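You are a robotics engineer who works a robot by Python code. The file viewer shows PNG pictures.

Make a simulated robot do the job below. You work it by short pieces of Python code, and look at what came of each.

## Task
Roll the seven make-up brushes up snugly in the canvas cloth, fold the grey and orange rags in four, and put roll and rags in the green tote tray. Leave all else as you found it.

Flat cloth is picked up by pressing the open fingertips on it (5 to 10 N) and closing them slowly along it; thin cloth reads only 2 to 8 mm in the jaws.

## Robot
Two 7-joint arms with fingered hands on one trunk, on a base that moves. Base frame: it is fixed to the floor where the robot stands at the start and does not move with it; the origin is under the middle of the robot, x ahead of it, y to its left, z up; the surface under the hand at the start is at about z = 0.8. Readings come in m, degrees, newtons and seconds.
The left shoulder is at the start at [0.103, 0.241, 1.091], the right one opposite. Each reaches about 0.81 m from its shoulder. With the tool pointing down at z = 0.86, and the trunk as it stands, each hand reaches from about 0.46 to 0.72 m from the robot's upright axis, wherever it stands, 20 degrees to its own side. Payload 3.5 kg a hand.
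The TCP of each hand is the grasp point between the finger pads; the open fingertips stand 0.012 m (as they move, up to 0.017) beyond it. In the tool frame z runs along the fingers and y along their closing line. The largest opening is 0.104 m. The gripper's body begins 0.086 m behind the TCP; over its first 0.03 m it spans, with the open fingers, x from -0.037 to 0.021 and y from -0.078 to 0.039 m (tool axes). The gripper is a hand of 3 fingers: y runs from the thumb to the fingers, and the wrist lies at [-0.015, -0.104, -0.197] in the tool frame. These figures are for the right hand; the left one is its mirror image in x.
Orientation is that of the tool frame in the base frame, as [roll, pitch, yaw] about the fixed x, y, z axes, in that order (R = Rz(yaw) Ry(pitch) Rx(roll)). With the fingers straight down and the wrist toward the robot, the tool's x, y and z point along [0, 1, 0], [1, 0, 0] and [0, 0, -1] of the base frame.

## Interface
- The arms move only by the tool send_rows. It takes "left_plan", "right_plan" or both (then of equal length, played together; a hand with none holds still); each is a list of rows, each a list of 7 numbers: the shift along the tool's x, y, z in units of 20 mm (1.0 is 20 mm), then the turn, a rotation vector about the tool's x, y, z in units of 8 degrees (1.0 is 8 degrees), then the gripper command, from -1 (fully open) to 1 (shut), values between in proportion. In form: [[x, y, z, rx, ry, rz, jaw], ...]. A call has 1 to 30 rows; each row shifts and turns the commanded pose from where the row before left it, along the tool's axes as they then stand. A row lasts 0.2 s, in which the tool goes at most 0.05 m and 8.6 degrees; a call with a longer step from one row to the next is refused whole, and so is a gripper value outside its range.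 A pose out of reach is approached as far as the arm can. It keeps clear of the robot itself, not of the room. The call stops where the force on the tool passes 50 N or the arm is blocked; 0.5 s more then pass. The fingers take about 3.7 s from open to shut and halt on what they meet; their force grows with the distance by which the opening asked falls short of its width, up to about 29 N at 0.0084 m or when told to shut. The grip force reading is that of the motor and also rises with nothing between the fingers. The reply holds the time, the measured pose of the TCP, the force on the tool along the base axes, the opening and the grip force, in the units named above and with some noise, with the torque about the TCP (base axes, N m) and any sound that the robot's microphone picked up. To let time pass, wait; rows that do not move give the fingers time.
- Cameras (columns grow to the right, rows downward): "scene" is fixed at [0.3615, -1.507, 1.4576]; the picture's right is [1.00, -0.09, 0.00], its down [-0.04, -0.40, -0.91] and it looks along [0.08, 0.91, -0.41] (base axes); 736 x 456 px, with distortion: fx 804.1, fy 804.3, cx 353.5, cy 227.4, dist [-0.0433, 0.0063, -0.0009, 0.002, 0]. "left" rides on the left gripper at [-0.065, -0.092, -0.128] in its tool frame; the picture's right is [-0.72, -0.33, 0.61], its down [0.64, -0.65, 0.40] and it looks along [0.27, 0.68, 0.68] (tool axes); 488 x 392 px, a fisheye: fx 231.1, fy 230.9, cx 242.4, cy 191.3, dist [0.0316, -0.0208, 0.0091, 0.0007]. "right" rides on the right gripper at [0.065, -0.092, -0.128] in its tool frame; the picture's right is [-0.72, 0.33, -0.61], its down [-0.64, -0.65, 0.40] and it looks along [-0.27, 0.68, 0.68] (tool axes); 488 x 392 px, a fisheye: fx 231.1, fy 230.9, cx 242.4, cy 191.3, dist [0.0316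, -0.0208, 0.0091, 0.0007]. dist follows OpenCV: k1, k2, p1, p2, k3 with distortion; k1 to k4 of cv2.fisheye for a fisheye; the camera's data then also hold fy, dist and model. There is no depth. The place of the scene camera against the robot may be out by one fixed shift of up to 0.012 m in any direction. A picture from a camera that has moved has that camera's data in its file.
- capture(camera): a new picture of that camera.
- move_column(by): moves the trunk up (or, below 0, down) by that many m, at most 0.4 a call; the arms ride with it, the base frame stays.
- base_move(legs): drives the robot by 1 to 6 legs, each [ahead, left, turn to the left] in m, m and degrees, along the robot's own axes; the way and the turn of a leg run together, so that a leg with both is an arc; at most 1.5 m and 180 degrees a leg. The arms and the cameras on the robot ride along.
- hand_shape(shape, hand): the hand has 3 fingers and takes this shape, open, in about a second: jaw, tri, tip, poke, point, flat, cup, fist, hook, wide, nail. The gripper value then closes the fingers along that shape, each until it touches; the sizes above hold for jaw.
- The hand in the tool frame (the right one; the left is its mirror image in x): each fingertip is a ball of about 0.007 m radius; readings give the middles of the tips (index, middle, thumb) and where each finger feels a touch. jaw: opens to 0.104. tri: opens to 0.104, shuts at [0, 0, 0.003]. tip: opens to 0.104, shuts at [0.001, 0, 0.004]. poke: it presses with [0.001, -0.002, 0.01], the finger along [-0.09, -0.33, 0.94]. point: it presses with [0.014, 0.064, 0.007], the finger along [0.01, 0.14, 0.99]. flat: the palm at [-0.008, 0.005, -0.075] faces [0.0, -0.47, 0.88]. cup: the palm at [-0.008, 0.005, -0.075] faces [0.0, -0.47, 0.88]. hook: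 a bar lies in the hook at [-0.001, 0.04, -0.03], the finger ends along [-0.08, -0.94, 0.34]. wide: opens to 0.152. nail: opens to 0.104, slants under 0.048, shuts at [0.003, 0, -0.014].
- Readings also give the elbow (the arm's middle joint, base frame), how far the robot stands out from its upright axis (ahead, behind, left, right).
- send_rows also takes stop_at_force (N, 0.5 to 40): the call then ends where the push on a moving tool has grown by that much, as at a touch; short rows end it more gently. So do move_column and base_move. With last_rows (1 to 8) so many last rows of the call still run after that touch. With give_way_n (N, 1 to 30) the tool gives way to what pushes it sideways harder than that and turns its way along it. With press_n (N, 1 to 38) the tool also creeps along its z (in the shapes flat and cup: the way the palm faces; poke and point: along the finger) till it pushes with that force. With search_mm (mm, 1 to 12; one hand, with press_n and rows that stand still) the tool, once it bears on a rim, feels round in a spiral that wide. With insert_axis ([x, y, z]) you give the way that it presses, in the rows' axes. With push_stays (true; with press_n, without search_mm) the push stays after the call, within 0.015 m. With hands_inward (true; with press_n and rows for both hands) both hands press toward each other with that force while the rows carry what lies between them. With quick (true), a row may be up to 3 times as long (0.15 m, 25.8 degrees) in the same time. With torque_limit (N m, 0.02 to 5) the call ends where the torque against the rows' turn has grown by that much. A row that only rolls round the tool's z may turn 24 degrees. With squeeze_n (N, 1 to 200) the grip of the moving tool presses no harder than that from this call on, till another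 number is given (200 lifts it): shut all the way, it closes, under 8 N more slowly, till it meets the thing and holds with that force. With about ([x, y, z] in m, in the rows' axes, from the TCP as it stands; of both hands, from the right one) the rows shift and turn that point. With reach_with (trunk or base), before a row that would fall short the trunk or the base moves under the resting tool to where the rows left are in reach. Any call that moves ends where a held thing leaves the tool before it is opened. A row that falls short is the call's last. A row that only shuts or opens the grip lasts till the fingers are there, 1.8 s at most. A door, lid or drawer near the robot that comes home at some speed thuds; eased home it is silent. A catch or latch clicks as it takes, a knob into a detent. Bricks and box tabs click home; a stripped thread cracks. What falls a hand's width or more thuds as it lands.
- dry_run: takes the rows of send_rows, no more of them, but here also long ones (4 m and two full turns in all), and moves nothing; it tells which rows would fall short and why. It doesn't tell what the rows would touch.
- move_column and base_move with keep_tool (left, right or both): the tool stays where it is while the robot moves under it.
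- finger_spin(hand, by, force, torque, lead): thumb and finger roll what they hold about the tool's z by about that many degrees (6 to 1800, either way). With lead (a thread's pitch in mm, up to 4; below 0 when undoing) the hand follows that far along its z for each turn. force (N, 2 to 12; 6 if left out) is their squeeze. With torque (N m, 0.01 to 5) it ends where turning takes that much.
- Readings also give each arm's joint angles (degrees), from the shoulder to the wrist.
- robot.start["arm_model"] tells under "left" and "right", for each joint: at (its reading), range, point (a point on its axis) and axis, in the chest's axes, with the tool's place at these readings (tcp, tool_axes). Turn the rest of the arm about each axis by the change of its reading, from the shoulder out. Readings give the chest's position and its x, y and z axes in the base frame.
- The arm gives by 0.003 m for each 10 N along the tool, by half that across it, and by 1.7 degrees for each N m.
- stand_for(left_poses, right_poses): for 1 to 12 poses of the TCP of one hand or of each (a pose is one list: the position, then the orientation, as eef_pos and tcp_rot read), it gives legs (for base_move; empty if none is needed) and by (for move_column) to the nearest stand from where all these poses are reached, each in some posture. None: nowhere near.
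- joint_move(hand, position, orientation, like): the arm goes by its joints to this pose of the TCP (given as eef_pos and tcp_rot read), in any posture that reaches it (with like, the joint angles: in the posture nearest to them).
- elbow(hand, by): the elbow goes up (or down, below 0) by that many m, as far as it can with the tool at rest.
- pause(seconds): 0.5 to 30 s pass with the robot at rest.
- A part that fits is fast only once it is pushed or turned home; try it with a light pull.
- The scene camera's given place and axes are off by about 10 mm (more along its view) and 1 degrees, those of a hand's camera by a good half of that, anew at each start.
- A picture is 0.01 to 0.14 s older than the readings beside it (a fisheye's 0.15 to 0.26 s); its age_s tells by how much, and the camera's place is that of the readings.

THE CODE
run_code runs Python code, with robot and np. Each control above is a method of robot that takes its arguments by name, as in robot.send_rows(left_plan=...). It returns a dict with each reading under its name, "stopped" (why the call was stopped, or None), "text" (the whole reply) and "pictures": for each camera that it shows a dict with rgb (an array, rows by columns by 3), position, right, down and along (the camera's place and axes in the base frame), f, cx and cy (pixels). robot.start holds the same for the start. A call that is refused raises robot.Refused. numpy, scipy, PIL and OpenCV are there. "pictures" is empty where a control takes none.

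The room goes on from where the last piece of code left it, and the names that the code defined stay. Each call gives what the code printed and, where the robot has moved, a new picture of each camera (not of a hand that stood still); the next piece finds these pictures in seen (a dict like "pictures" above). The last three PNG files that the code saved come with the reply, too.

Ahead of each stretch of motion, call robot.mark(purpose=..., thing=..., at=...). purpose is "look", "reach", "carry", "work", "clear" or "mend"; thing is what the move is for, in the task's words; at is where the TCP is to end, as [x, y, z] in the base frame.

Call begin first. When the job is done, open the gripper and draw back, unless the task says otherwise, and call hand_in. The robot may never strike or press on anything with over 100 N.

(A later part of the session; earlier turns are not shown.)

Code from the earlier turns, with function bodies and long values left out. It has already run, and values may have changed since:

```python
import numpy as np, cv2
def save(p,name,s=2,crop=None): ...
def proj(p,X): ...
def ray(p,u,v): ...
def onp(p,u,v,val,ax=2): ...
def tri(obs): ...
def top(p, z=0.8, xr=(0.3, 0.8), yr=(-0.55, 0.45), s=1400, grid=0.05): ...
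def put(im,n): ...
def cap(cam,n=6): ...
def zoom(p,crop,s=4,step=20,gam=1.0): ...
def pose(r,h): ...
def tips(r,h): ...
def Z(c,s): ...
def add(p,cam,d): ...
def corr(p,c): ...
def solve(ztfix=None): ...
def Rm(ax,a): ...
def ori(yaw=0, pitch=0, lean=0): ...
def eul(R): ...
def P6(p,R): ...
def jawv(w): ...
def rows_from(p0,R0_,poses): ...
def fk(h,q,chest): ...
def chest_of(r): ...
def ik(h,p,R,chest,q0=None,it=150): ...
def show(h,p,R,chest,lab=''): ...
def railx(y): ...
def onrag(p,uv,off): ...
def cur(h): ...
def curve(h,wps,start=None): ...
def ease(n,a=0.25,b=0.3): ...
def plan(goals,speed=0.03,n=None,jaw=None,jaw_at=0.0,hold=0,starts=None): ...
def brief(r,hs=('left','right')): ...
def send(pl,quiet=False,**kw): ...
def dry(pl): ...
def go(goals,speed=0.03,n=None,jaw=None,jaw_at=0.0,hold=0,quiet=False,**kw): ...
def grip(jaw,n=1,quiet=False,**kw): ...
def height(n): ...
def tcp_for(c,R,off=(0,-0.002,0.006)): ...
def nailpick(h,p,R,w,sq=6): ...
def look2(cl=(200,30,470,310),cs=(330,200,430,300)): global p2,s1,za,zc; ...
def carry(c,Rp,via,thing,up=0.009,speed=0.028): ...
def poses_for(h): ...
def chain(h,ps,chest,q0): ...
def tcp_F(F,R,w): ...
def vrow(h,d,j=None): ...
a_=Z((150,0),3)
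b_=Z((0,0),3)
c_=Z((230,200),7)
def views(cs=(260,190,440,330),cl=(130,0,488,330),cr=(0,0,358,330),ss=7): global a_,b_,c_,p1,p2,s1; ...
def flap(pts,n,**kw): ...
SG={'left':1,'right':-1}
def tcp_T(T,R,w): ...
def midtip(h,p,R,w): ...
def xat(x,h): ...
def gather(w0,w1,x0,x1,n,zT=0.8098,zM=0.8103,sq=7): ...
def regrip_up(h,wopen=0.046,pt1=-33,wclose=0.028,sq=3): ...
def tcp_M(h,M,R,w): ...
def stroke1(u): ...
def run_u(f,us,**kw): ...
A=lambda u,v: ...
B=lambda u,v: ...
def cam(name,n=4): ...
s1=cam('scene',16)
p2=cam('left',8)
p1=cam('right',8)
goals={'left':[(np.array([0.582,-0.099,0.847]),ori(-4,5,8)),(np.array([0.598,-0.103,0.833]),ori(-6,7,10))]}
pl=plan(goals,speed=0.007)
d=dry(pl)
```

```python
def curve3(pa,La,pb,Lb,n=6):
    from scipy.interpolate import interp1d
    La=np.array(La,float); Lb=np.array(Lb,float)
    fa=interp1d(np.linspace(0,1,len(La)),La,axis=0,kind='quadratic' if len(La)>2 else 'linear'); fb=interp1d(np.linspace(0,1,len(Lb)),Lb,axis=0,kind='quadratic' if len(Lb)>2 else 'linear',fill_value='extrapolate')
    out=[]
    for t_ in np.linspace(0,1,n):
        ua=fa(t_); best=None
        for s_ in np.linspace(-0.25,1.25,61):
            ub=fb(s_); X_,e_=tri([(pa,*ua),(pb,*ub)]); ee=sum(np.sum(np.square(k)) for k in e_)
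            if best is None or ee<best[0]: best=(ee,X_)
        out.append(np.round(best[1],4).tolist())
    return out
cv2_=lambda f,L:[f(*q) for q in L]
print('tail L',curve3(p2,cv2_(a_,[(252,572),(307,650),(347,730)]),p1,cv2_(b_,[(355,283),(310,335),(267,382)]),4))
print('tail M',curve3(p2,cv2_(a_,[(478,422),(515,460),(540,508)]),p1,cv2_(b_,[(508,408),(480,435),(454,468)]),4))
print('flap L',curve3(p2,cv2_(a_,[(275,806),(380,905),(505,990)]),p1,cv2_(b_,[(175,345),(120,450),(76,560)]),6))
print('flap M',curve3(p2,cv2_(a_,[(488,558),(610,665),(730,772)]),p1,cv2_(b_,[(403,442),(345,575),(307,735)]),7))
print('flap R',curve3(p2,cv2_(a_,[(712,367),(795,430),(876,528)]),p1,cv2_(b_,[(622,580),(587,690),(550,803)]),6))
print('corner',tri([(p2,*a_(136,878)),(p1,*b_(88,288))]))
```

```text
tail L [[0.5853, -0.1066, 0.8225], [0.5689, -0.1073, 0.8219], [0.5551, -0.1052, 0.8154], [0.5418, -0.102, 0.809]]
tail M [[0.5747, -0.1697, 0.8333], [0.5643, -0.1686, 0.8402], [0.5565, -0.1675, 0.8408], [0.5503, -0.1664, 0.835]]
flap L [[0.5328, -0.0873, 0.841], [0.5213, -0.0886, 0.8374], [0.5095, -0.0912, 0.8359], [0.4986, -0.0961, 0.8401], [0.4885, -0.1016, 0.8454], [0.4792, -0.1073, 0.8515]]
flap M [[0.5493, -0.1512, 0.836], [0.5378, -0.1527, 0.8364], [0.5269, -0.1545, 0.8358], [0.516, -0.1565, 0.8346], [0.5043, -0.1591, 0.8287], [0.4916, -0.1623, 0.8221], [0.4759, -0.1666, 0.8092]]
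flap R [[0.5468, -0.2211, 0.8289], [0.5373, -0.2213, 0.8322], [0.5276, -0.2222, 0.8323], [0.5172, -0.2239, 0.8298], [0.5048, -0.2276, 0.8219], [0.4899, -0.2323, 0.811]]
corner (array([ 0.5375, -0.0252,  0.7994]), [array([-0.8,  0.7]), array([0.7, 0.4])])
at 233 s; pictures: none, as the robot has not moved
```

```python
robot.mark(purpose='mend',thing='canvas cloth, take the flap by its edge',at=[0.535,-0.118,0.83])
Rg=ori(-2,22,16); w=0.034
Fg=np.array([0.560,-0.118,0.834])
pg=tcp_F(Fg,Rg,w); print(pg)
p,R=cur('left')
r=go({'left':[(p+np.array([0.002,0,-0.008]),R)]},n=2,quiet=True)
r=grip({'left':jawv(w)},n=1,quiet=True)
p,R=cur('left')
goals={'left':[(p+np.array([-0.004,0,0.022]),ori(-5,11,11)),(pg+np.array([0.014,0.003,0.014]),ori(-3,18,15)),(pg,Rg)]}
pl=plan(goals,speed=0.014); d=dry(pl)
if 'every row' in d:
    r=send(pl)
    views(cs=(315,200,435,310),cl=(180,60,488,392),cr=(0,60,308,392),ss=9)
    print(tips(r,'left'))
```

```text
[ 0.5391 -0.1163  0.8463]
9 rows: every row is in reach
left fingertips at the last pose, as now bent (base frame): [[0.56, -0.123, 0.835], [0.559, -0.108, 0.831], [0.515, -0.116, 0.853]]
t=236.9 stopped=None
 l p=[ 0.5392 -0.116   0.8467] rot=[-157.3, 14.7, 94.3] F=[0.6, 0.0, -1.8] open=0.0333 ff=0.1 q=[ 51   7 -42  80  34 -88  47]
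 extra {"left joints allow a turn about the tool's z of": [80.0, -70.0]}
[[ 0.5605 -0.1225  0.8356]
 [ 0.5596 -0.1076  0.8317]
 [ 0.5151 -0.1164  0.8533]]
at 237 s; pictures: scene, left, a.png, b.png, c.png
```

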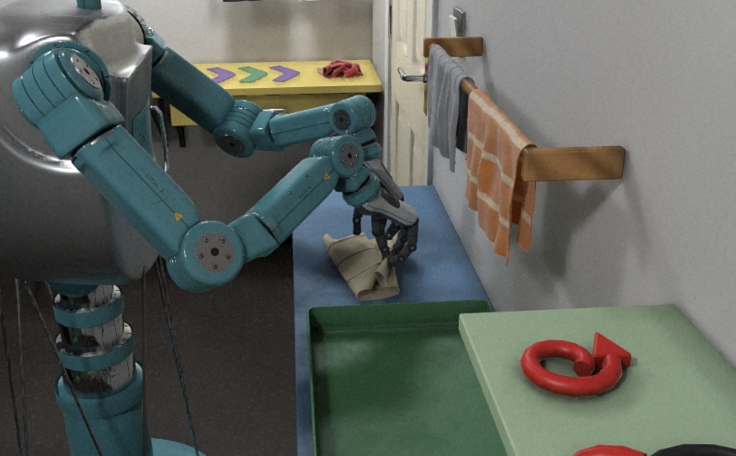

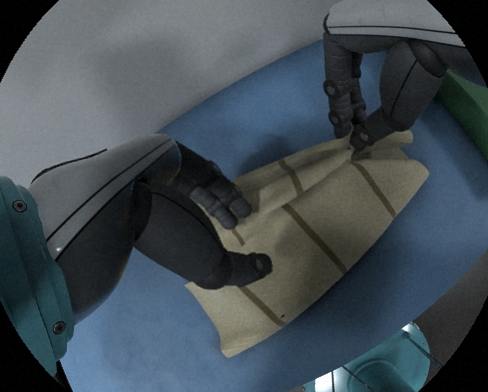

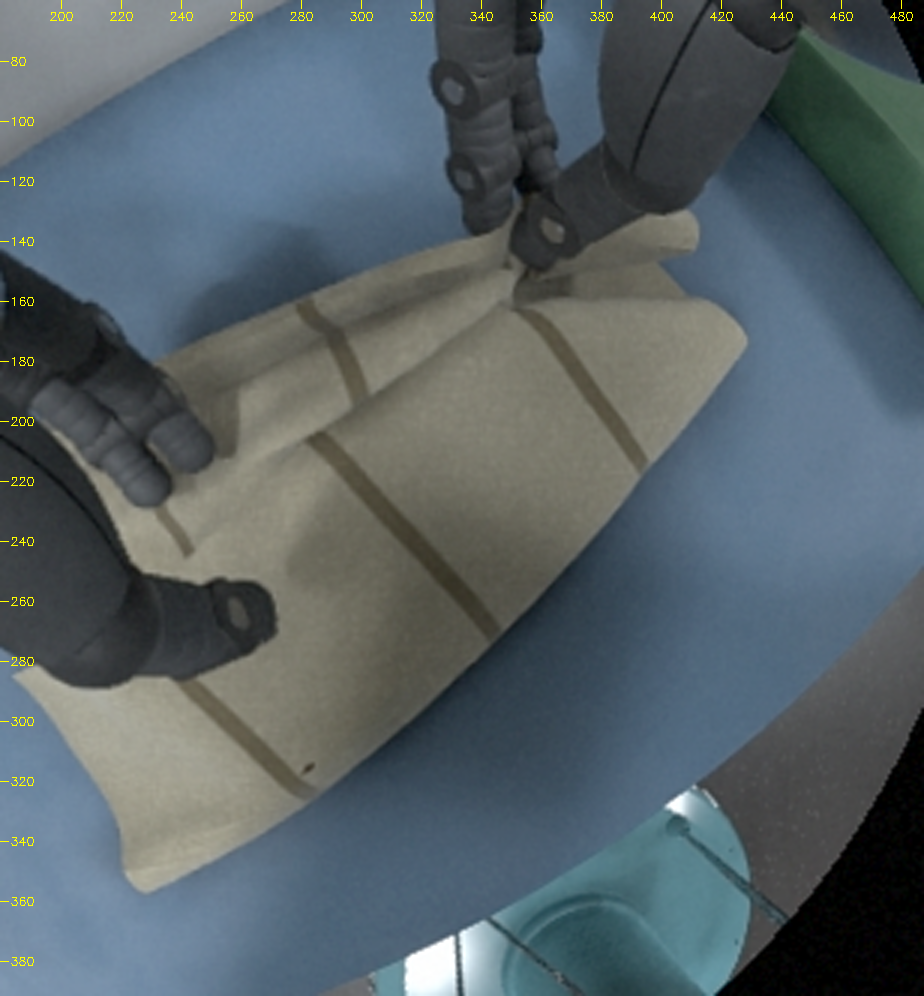

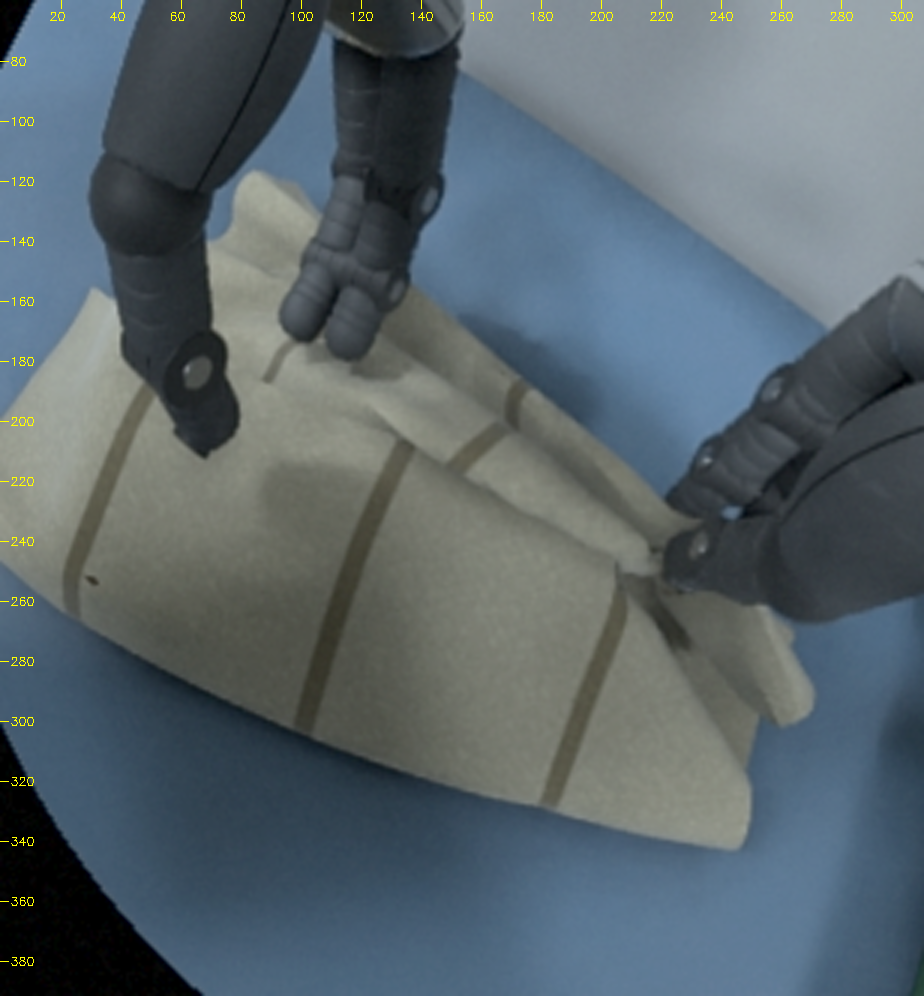

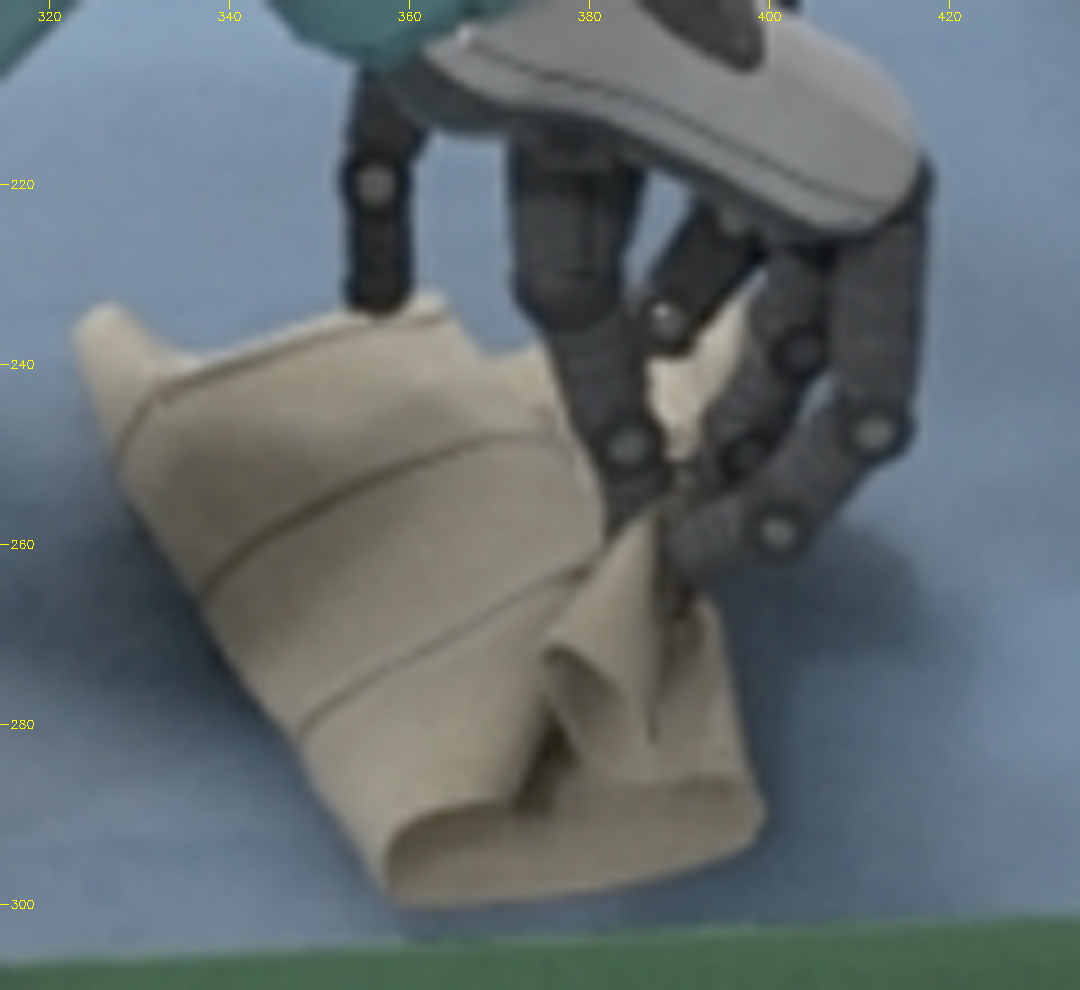

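```python
print('mid',tri([(p2,*a_(312,435)),(p1,*b_(405,445)),(s1,*c_(553,437))]))
print('mid2',tri([(p2,*a_(312,435)),(p1,*b_(405,445))]))
print('left',tri([(p1,58.2,174.5),(s1,*c_(440,315))]))
put(zoom(p2,(200,180,310,290),9,gam=1.2),'a.png'); put(zoom(p1,(50,140,160,240),9,gam=1.2),'b.png')
for X_ in [(0.54,-0.115,0.83),(0.55,-0.115,0.83),(0.54,-0.115,0.82)]: print(X_,proj(p2,np.array(X_)),proj(p1,np.array(X_)))
```

```text
mid (array([ 0.5479, -0.1525,  0.8318]), [array([0.1, 0. ]), array([-0.1, -0.2]), array([0., 0.])])
mid2 (array([ 0.5482, -0.1525,  0.831 ]), [array([-0., -0.]), array([-0.,  0.])])
left (array([ 0.5327, -0.0831,  0.8297]), [array([-0.2, -0. ]), array([0.1, 0. ])])
(0.54, -0.115, 0.83) [248.6237 237.9364] [ 91.5153 189.7657]
(0.55, -0.115, 0.83) [242.649  227.3388] [ 99.1055 181.1114]
(0.54, -0.115, 0.82) [251.1593 238.9803] [ 92.0933 195.4651]
at 237 s; pictures: a.png, b.png
```

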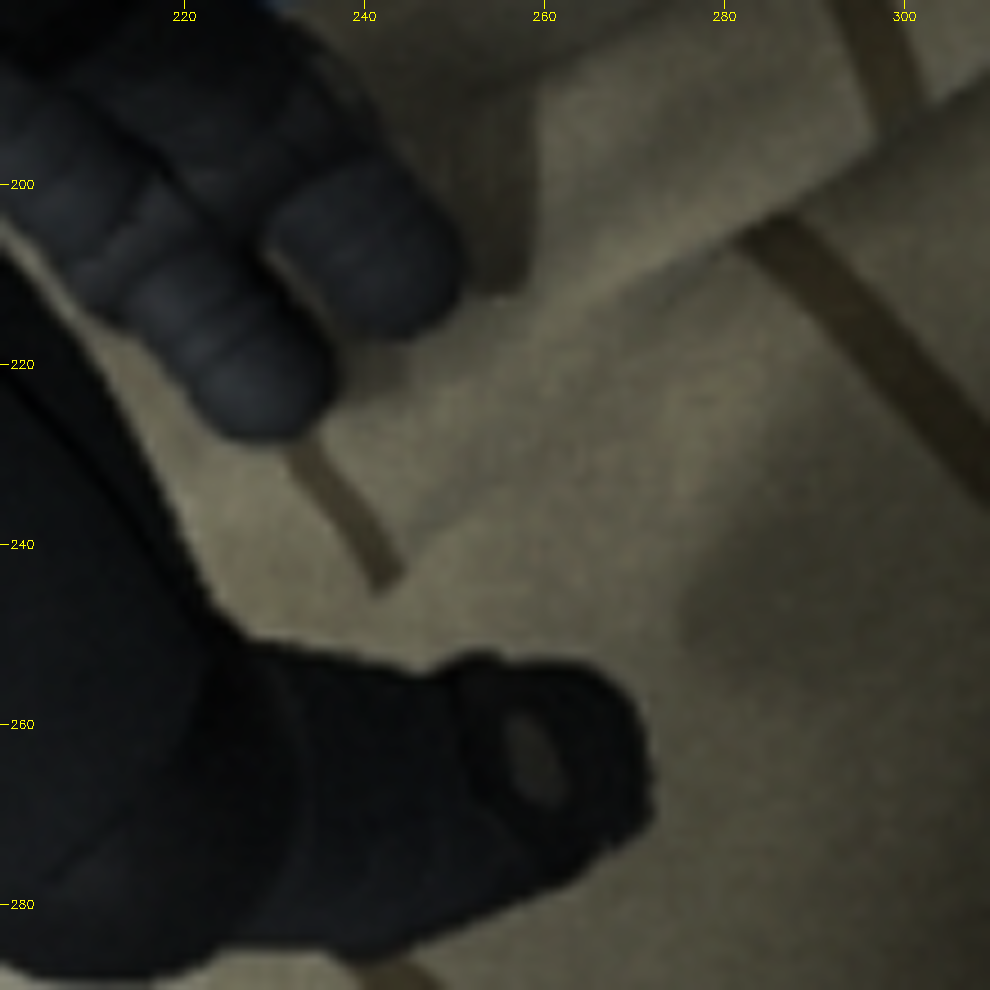

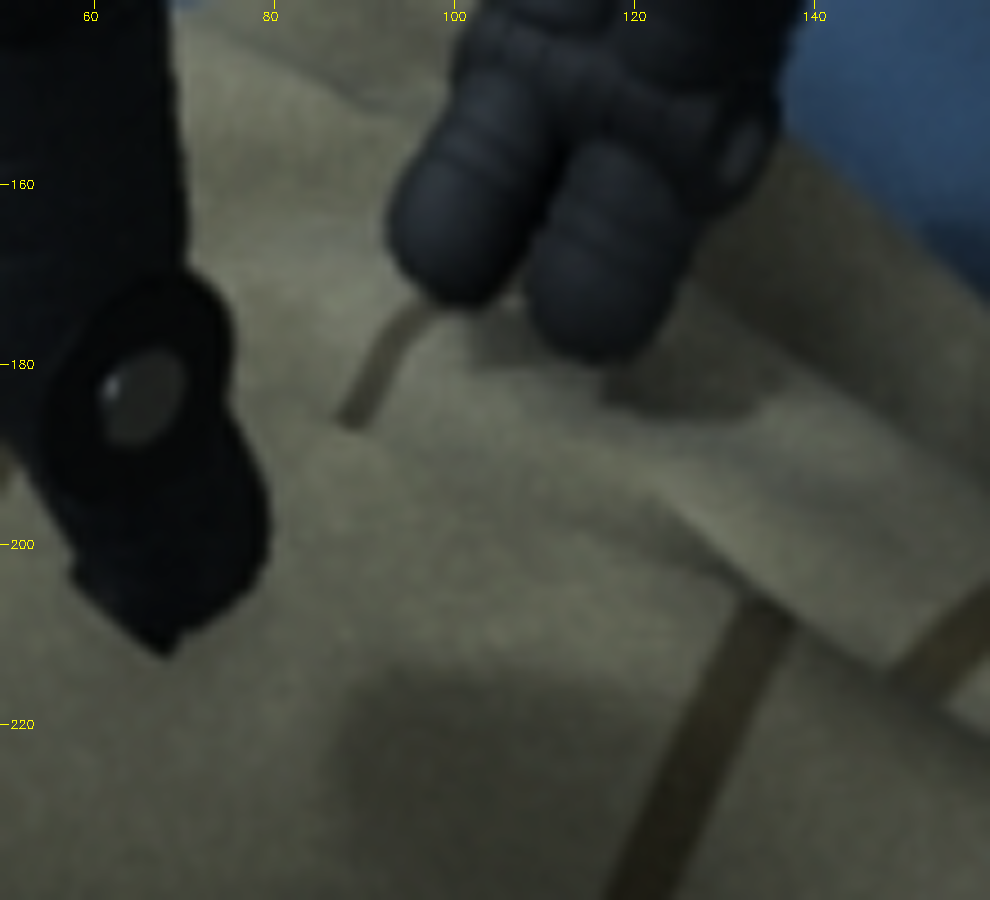

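```python
Rg=ori(-2,22,16)
goals={'left':[(tcp_F(np.array([0.554,-0.118,0.8215]),Rg,0.034),Rg),(tcp_F(np.array([0.545,-0.118,0.8195]),Rg,0.034),Rg),(tcp_F(np.array([0.531,-0.118,0.8205]),Rg,0.034),Rg)]}
r=go(goals,speed=0.005,stop_at_force=4)
print(tips(r,'left'))
views(cs=(315,200,435,310),cl=(180,120,400,340),cr=(0,100,220,320),ss=9)
```

```text
t=239.2 stopped=None
 l p=[ 0.5102 -0.1169  0.8317] rot=[-157.3, 15.2, 94.2] F=[0.5, 0.3, -1.2] open=0.0333 ff=0.0 q=[ 46   9 -42  87  32 -89  50]
 extra {"left joints allow a turn about the tool's z of": [90.0, -80.0]}
[[ 0.5315 -0.1235  0.8207]
 [ 0.5306 -0.1087  0.8166]
 [ 0.4861 -0.1172  0.8383]]
at 240 s; pictures: scene, left, a.png, b.png, c.png
```

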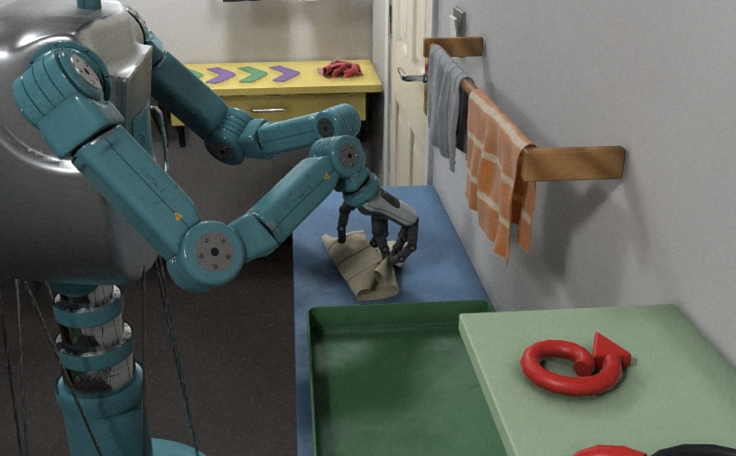

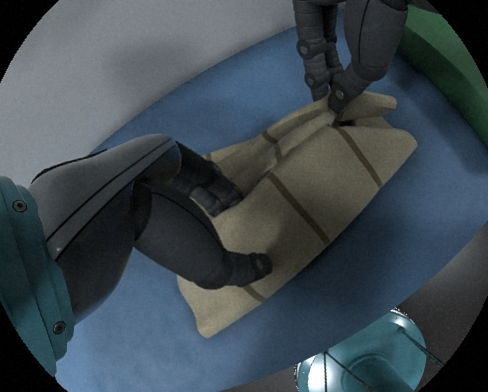

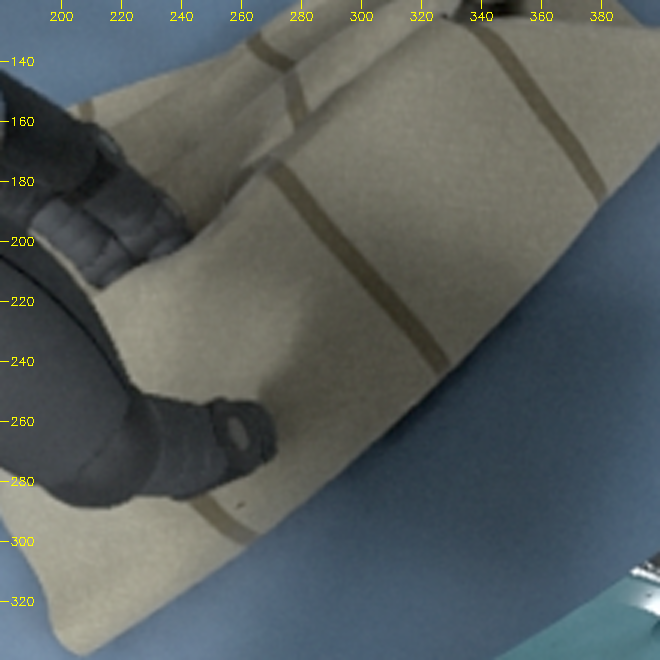

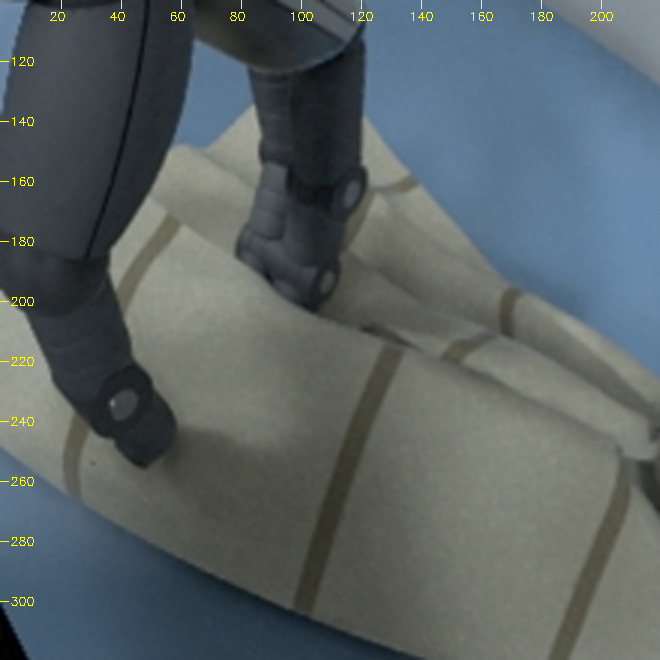

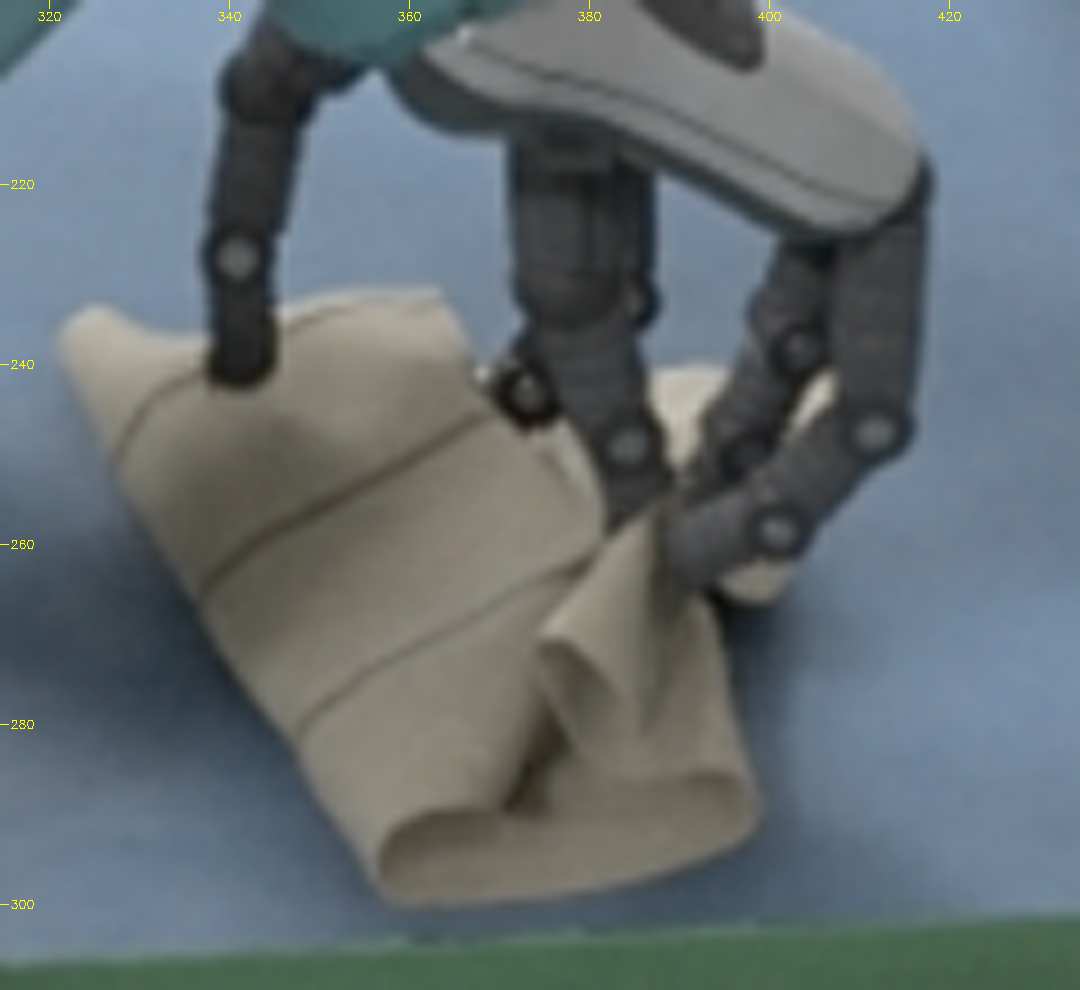

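```python
p,R=cur('left')
seq=[]
for w,dz in [(0.030,0.002),(0.024,0.004),(0.019,0.006),(0.013,0.007),(0.008,0.008),(0.003,0.008),(0.001,0.008),(0.001,0.008)]:
    seq.append((tcp_F(np.array([0.528,-0.118,0.8205+dz]),Rg,w),Rg,1))
r=send({'left_plan':rows_from(p,R,seq)},squeeze_n=12)
print(tips(r,'left'))
views(cs=(315,200,435,310),cl=(180,120,400,340),cr=(0,100,220,320),ss=9)
```

```text
t=242.3 stopped=None
 l p=[ 0.5226 -0.1165  0.8356] rot=[-156.8, 14.6, 93.9] F=[0.9, 0.1, -1.4] open=0.0000 ff=11.3 q=[ 48   8 -42  83  33 -88  48]
 extra {'left_touch': [[-0.007, 0.0072, -0.0077], None, [0.0008, -0.0043, -0.0102]], "left joints allow a turn about the tool's z of": [90.0, -80.0]}
[[ 0.5273 -0.1232  0.8297]
 [ 0.5214 -0.1066  0.8297]
 [ 0.5144 -0.1167  0.8347]]
at 243 s; pictures: scene, left, a.png, b.png, c.png
```

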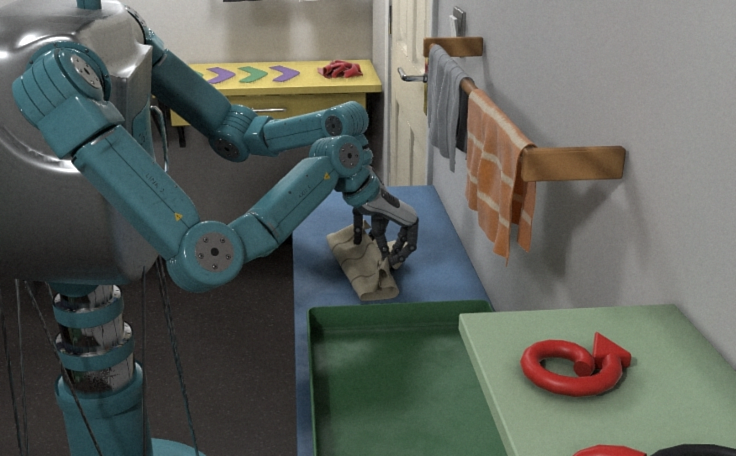

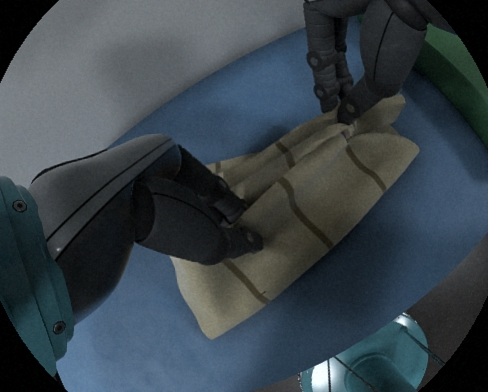

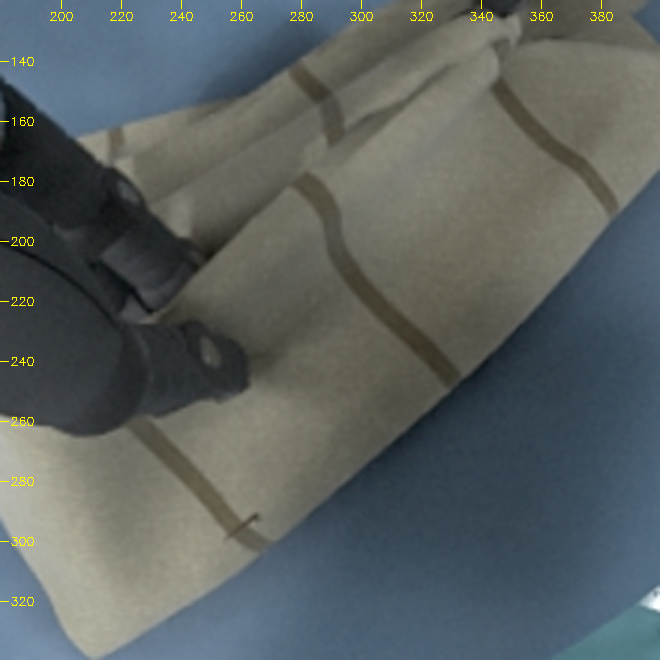

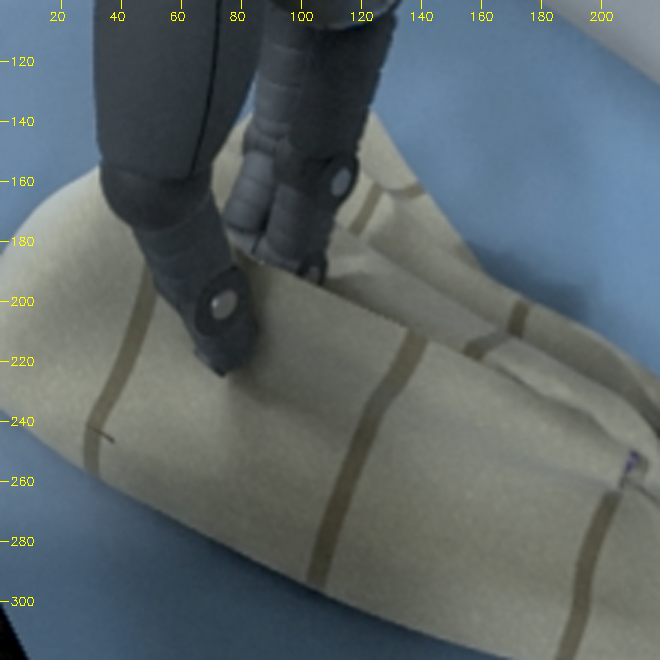

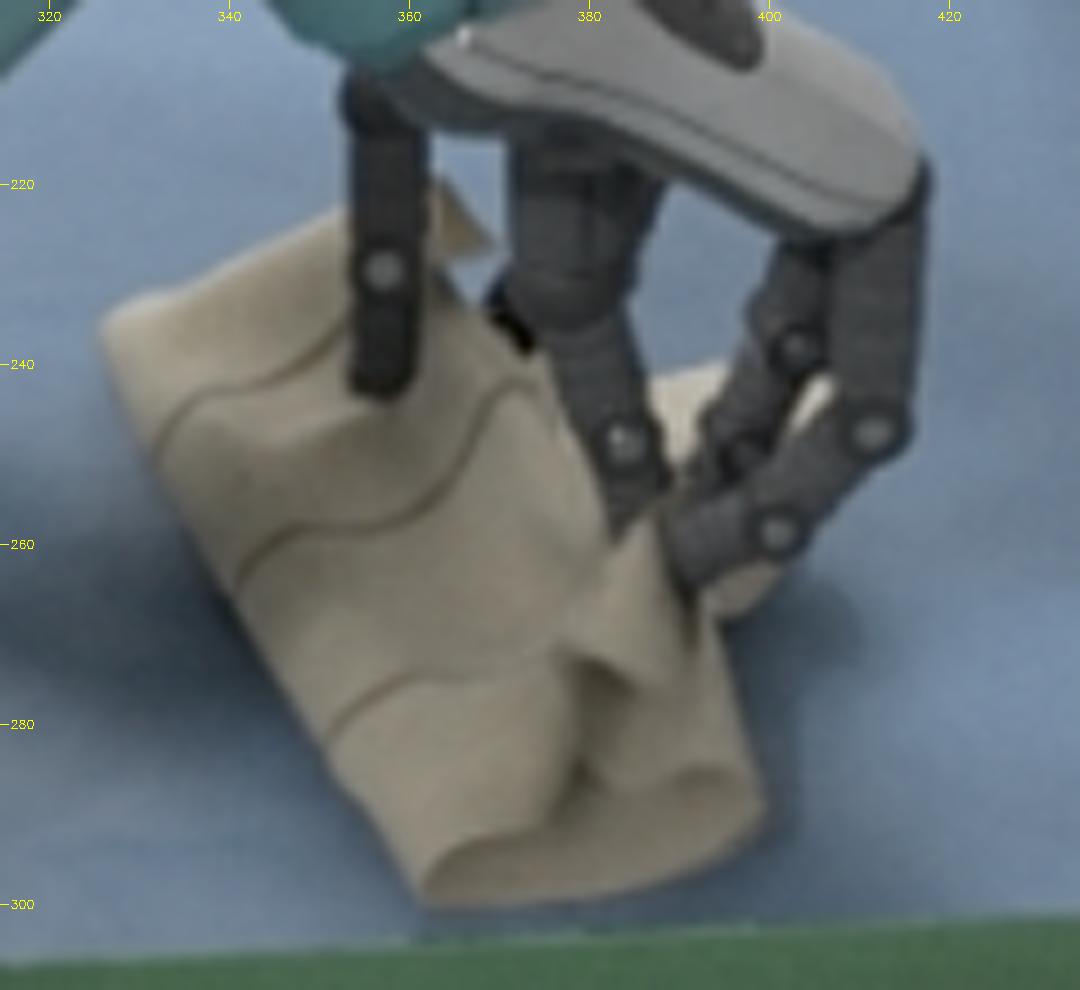

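```python
robot.mark(purpose='mend',thing='canvas cloth, peel the flap off the purple handle',at=[0.485,-0.128,0.858])
goals={'left':[(np.array([0.512,-0.119,0.850]),ori(-2,15,19)),(np.array([0.497,-0.124,0.857]),ori(-2,6,22)),(np.array([0.484,-0.130,0.858]),ori(-2,-2,24))]}
pl=plan(goals,speed=0.006); d=dry(pl)
if 'every row' in d:
    r=send(pl,stop_at_force=5)
    views(cs=(315,200,435,310),cl=(180,60,440,320),cr=(20,100,280,360),ss=9)
```

```text
25 rows: every row is in reach
left fingertips at the last pose, as now bent (base frame): [[0.491, -0.138, 0.856], [0.485, -0.121, 0.85], [0.478, -0.132, 0.854]]
t=248.6 stopped=None
 l p=[ 0.4848 -0.1294  0.858 ] rot=[177.6, 23.8, 87.5] F=[3.8, 1.5, -1.0] open=0.0000 ff=12.4 q=[ 31  17 -45 113  13 -74  59]
 extra {'left_touch': [[-0.0093, 0.0097, -0.0057], None, [-0.0001, -0.0057, -0.0175]], "left joints allow a turn about the tool's z of": [220.0, -60.0]}
at 249 s; pictures: scene, left, a.png, b.png, c.png
```

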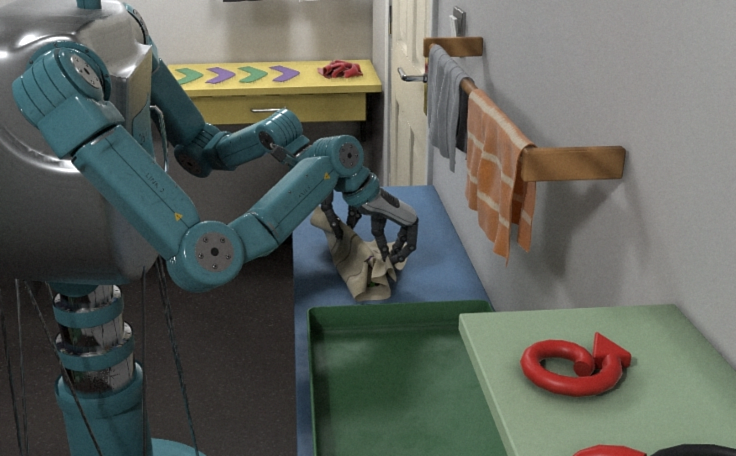

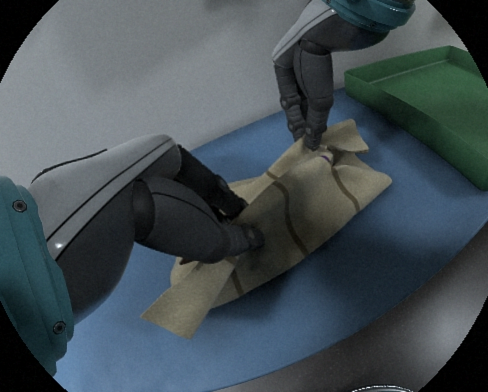

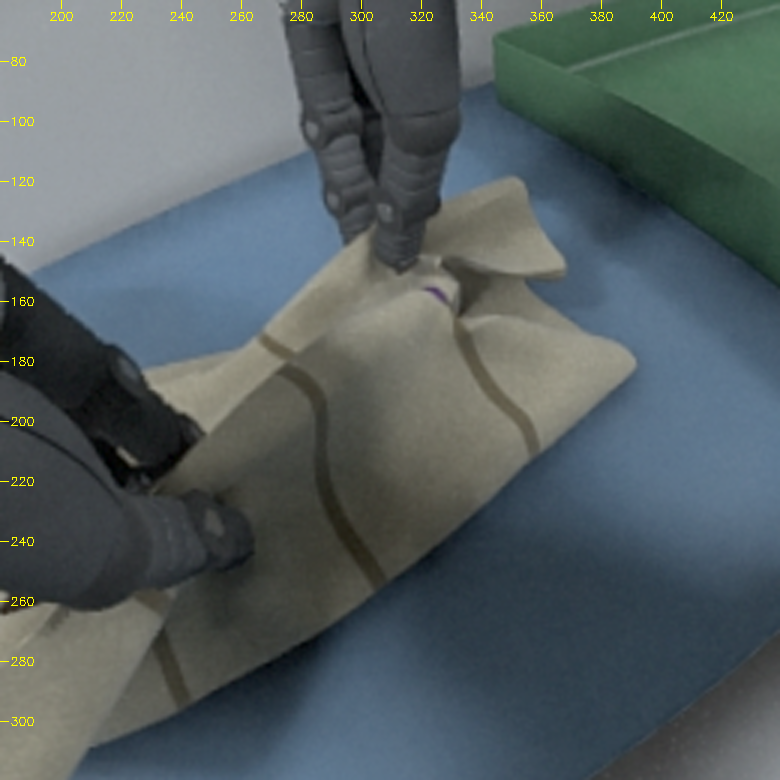

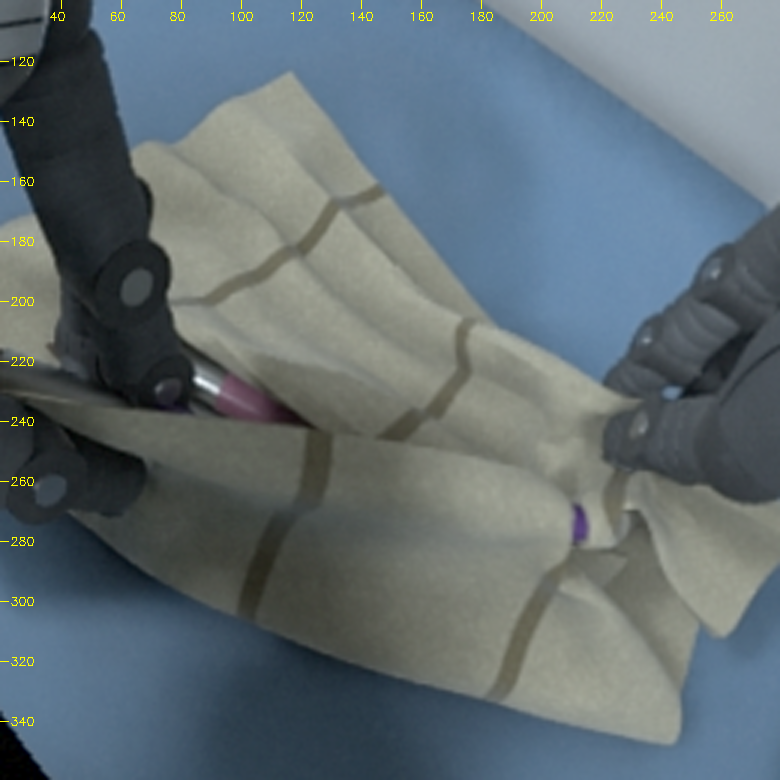

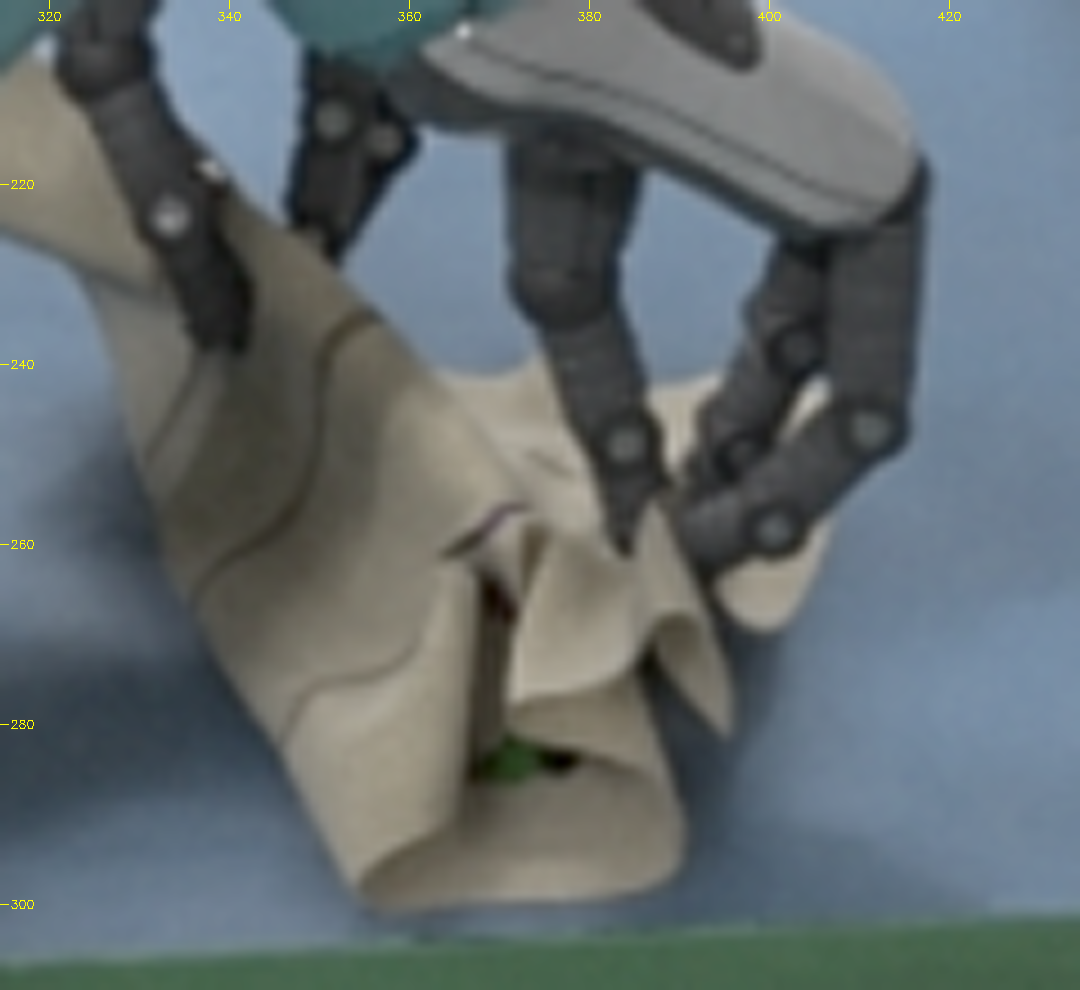

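```python
s1=cam('scene',16); p2=cam('left',12); p1=cam('right',12)
put(zoom(s1,(350,240,400,295),18,gam=0.7),'c.png')
put(zoom(p2,(295,130,355,190),17,gam=0.7),'a.png'); put(zoom(p1,(180,240,250,310),15,gam=0.7),'b.png')
print(tri([(p2,324.5,157.5),(p1,212.5,274),(s1,369,257.5)]))
```

```text
(array([ 0.5269, -0.2268,  0.8498]), [array([0.7, 1.1]), array([-0.2,  0.7]), array([ 0.8, -0.6])])
at 255 s; pictures: c.png, a.png, b.png
```

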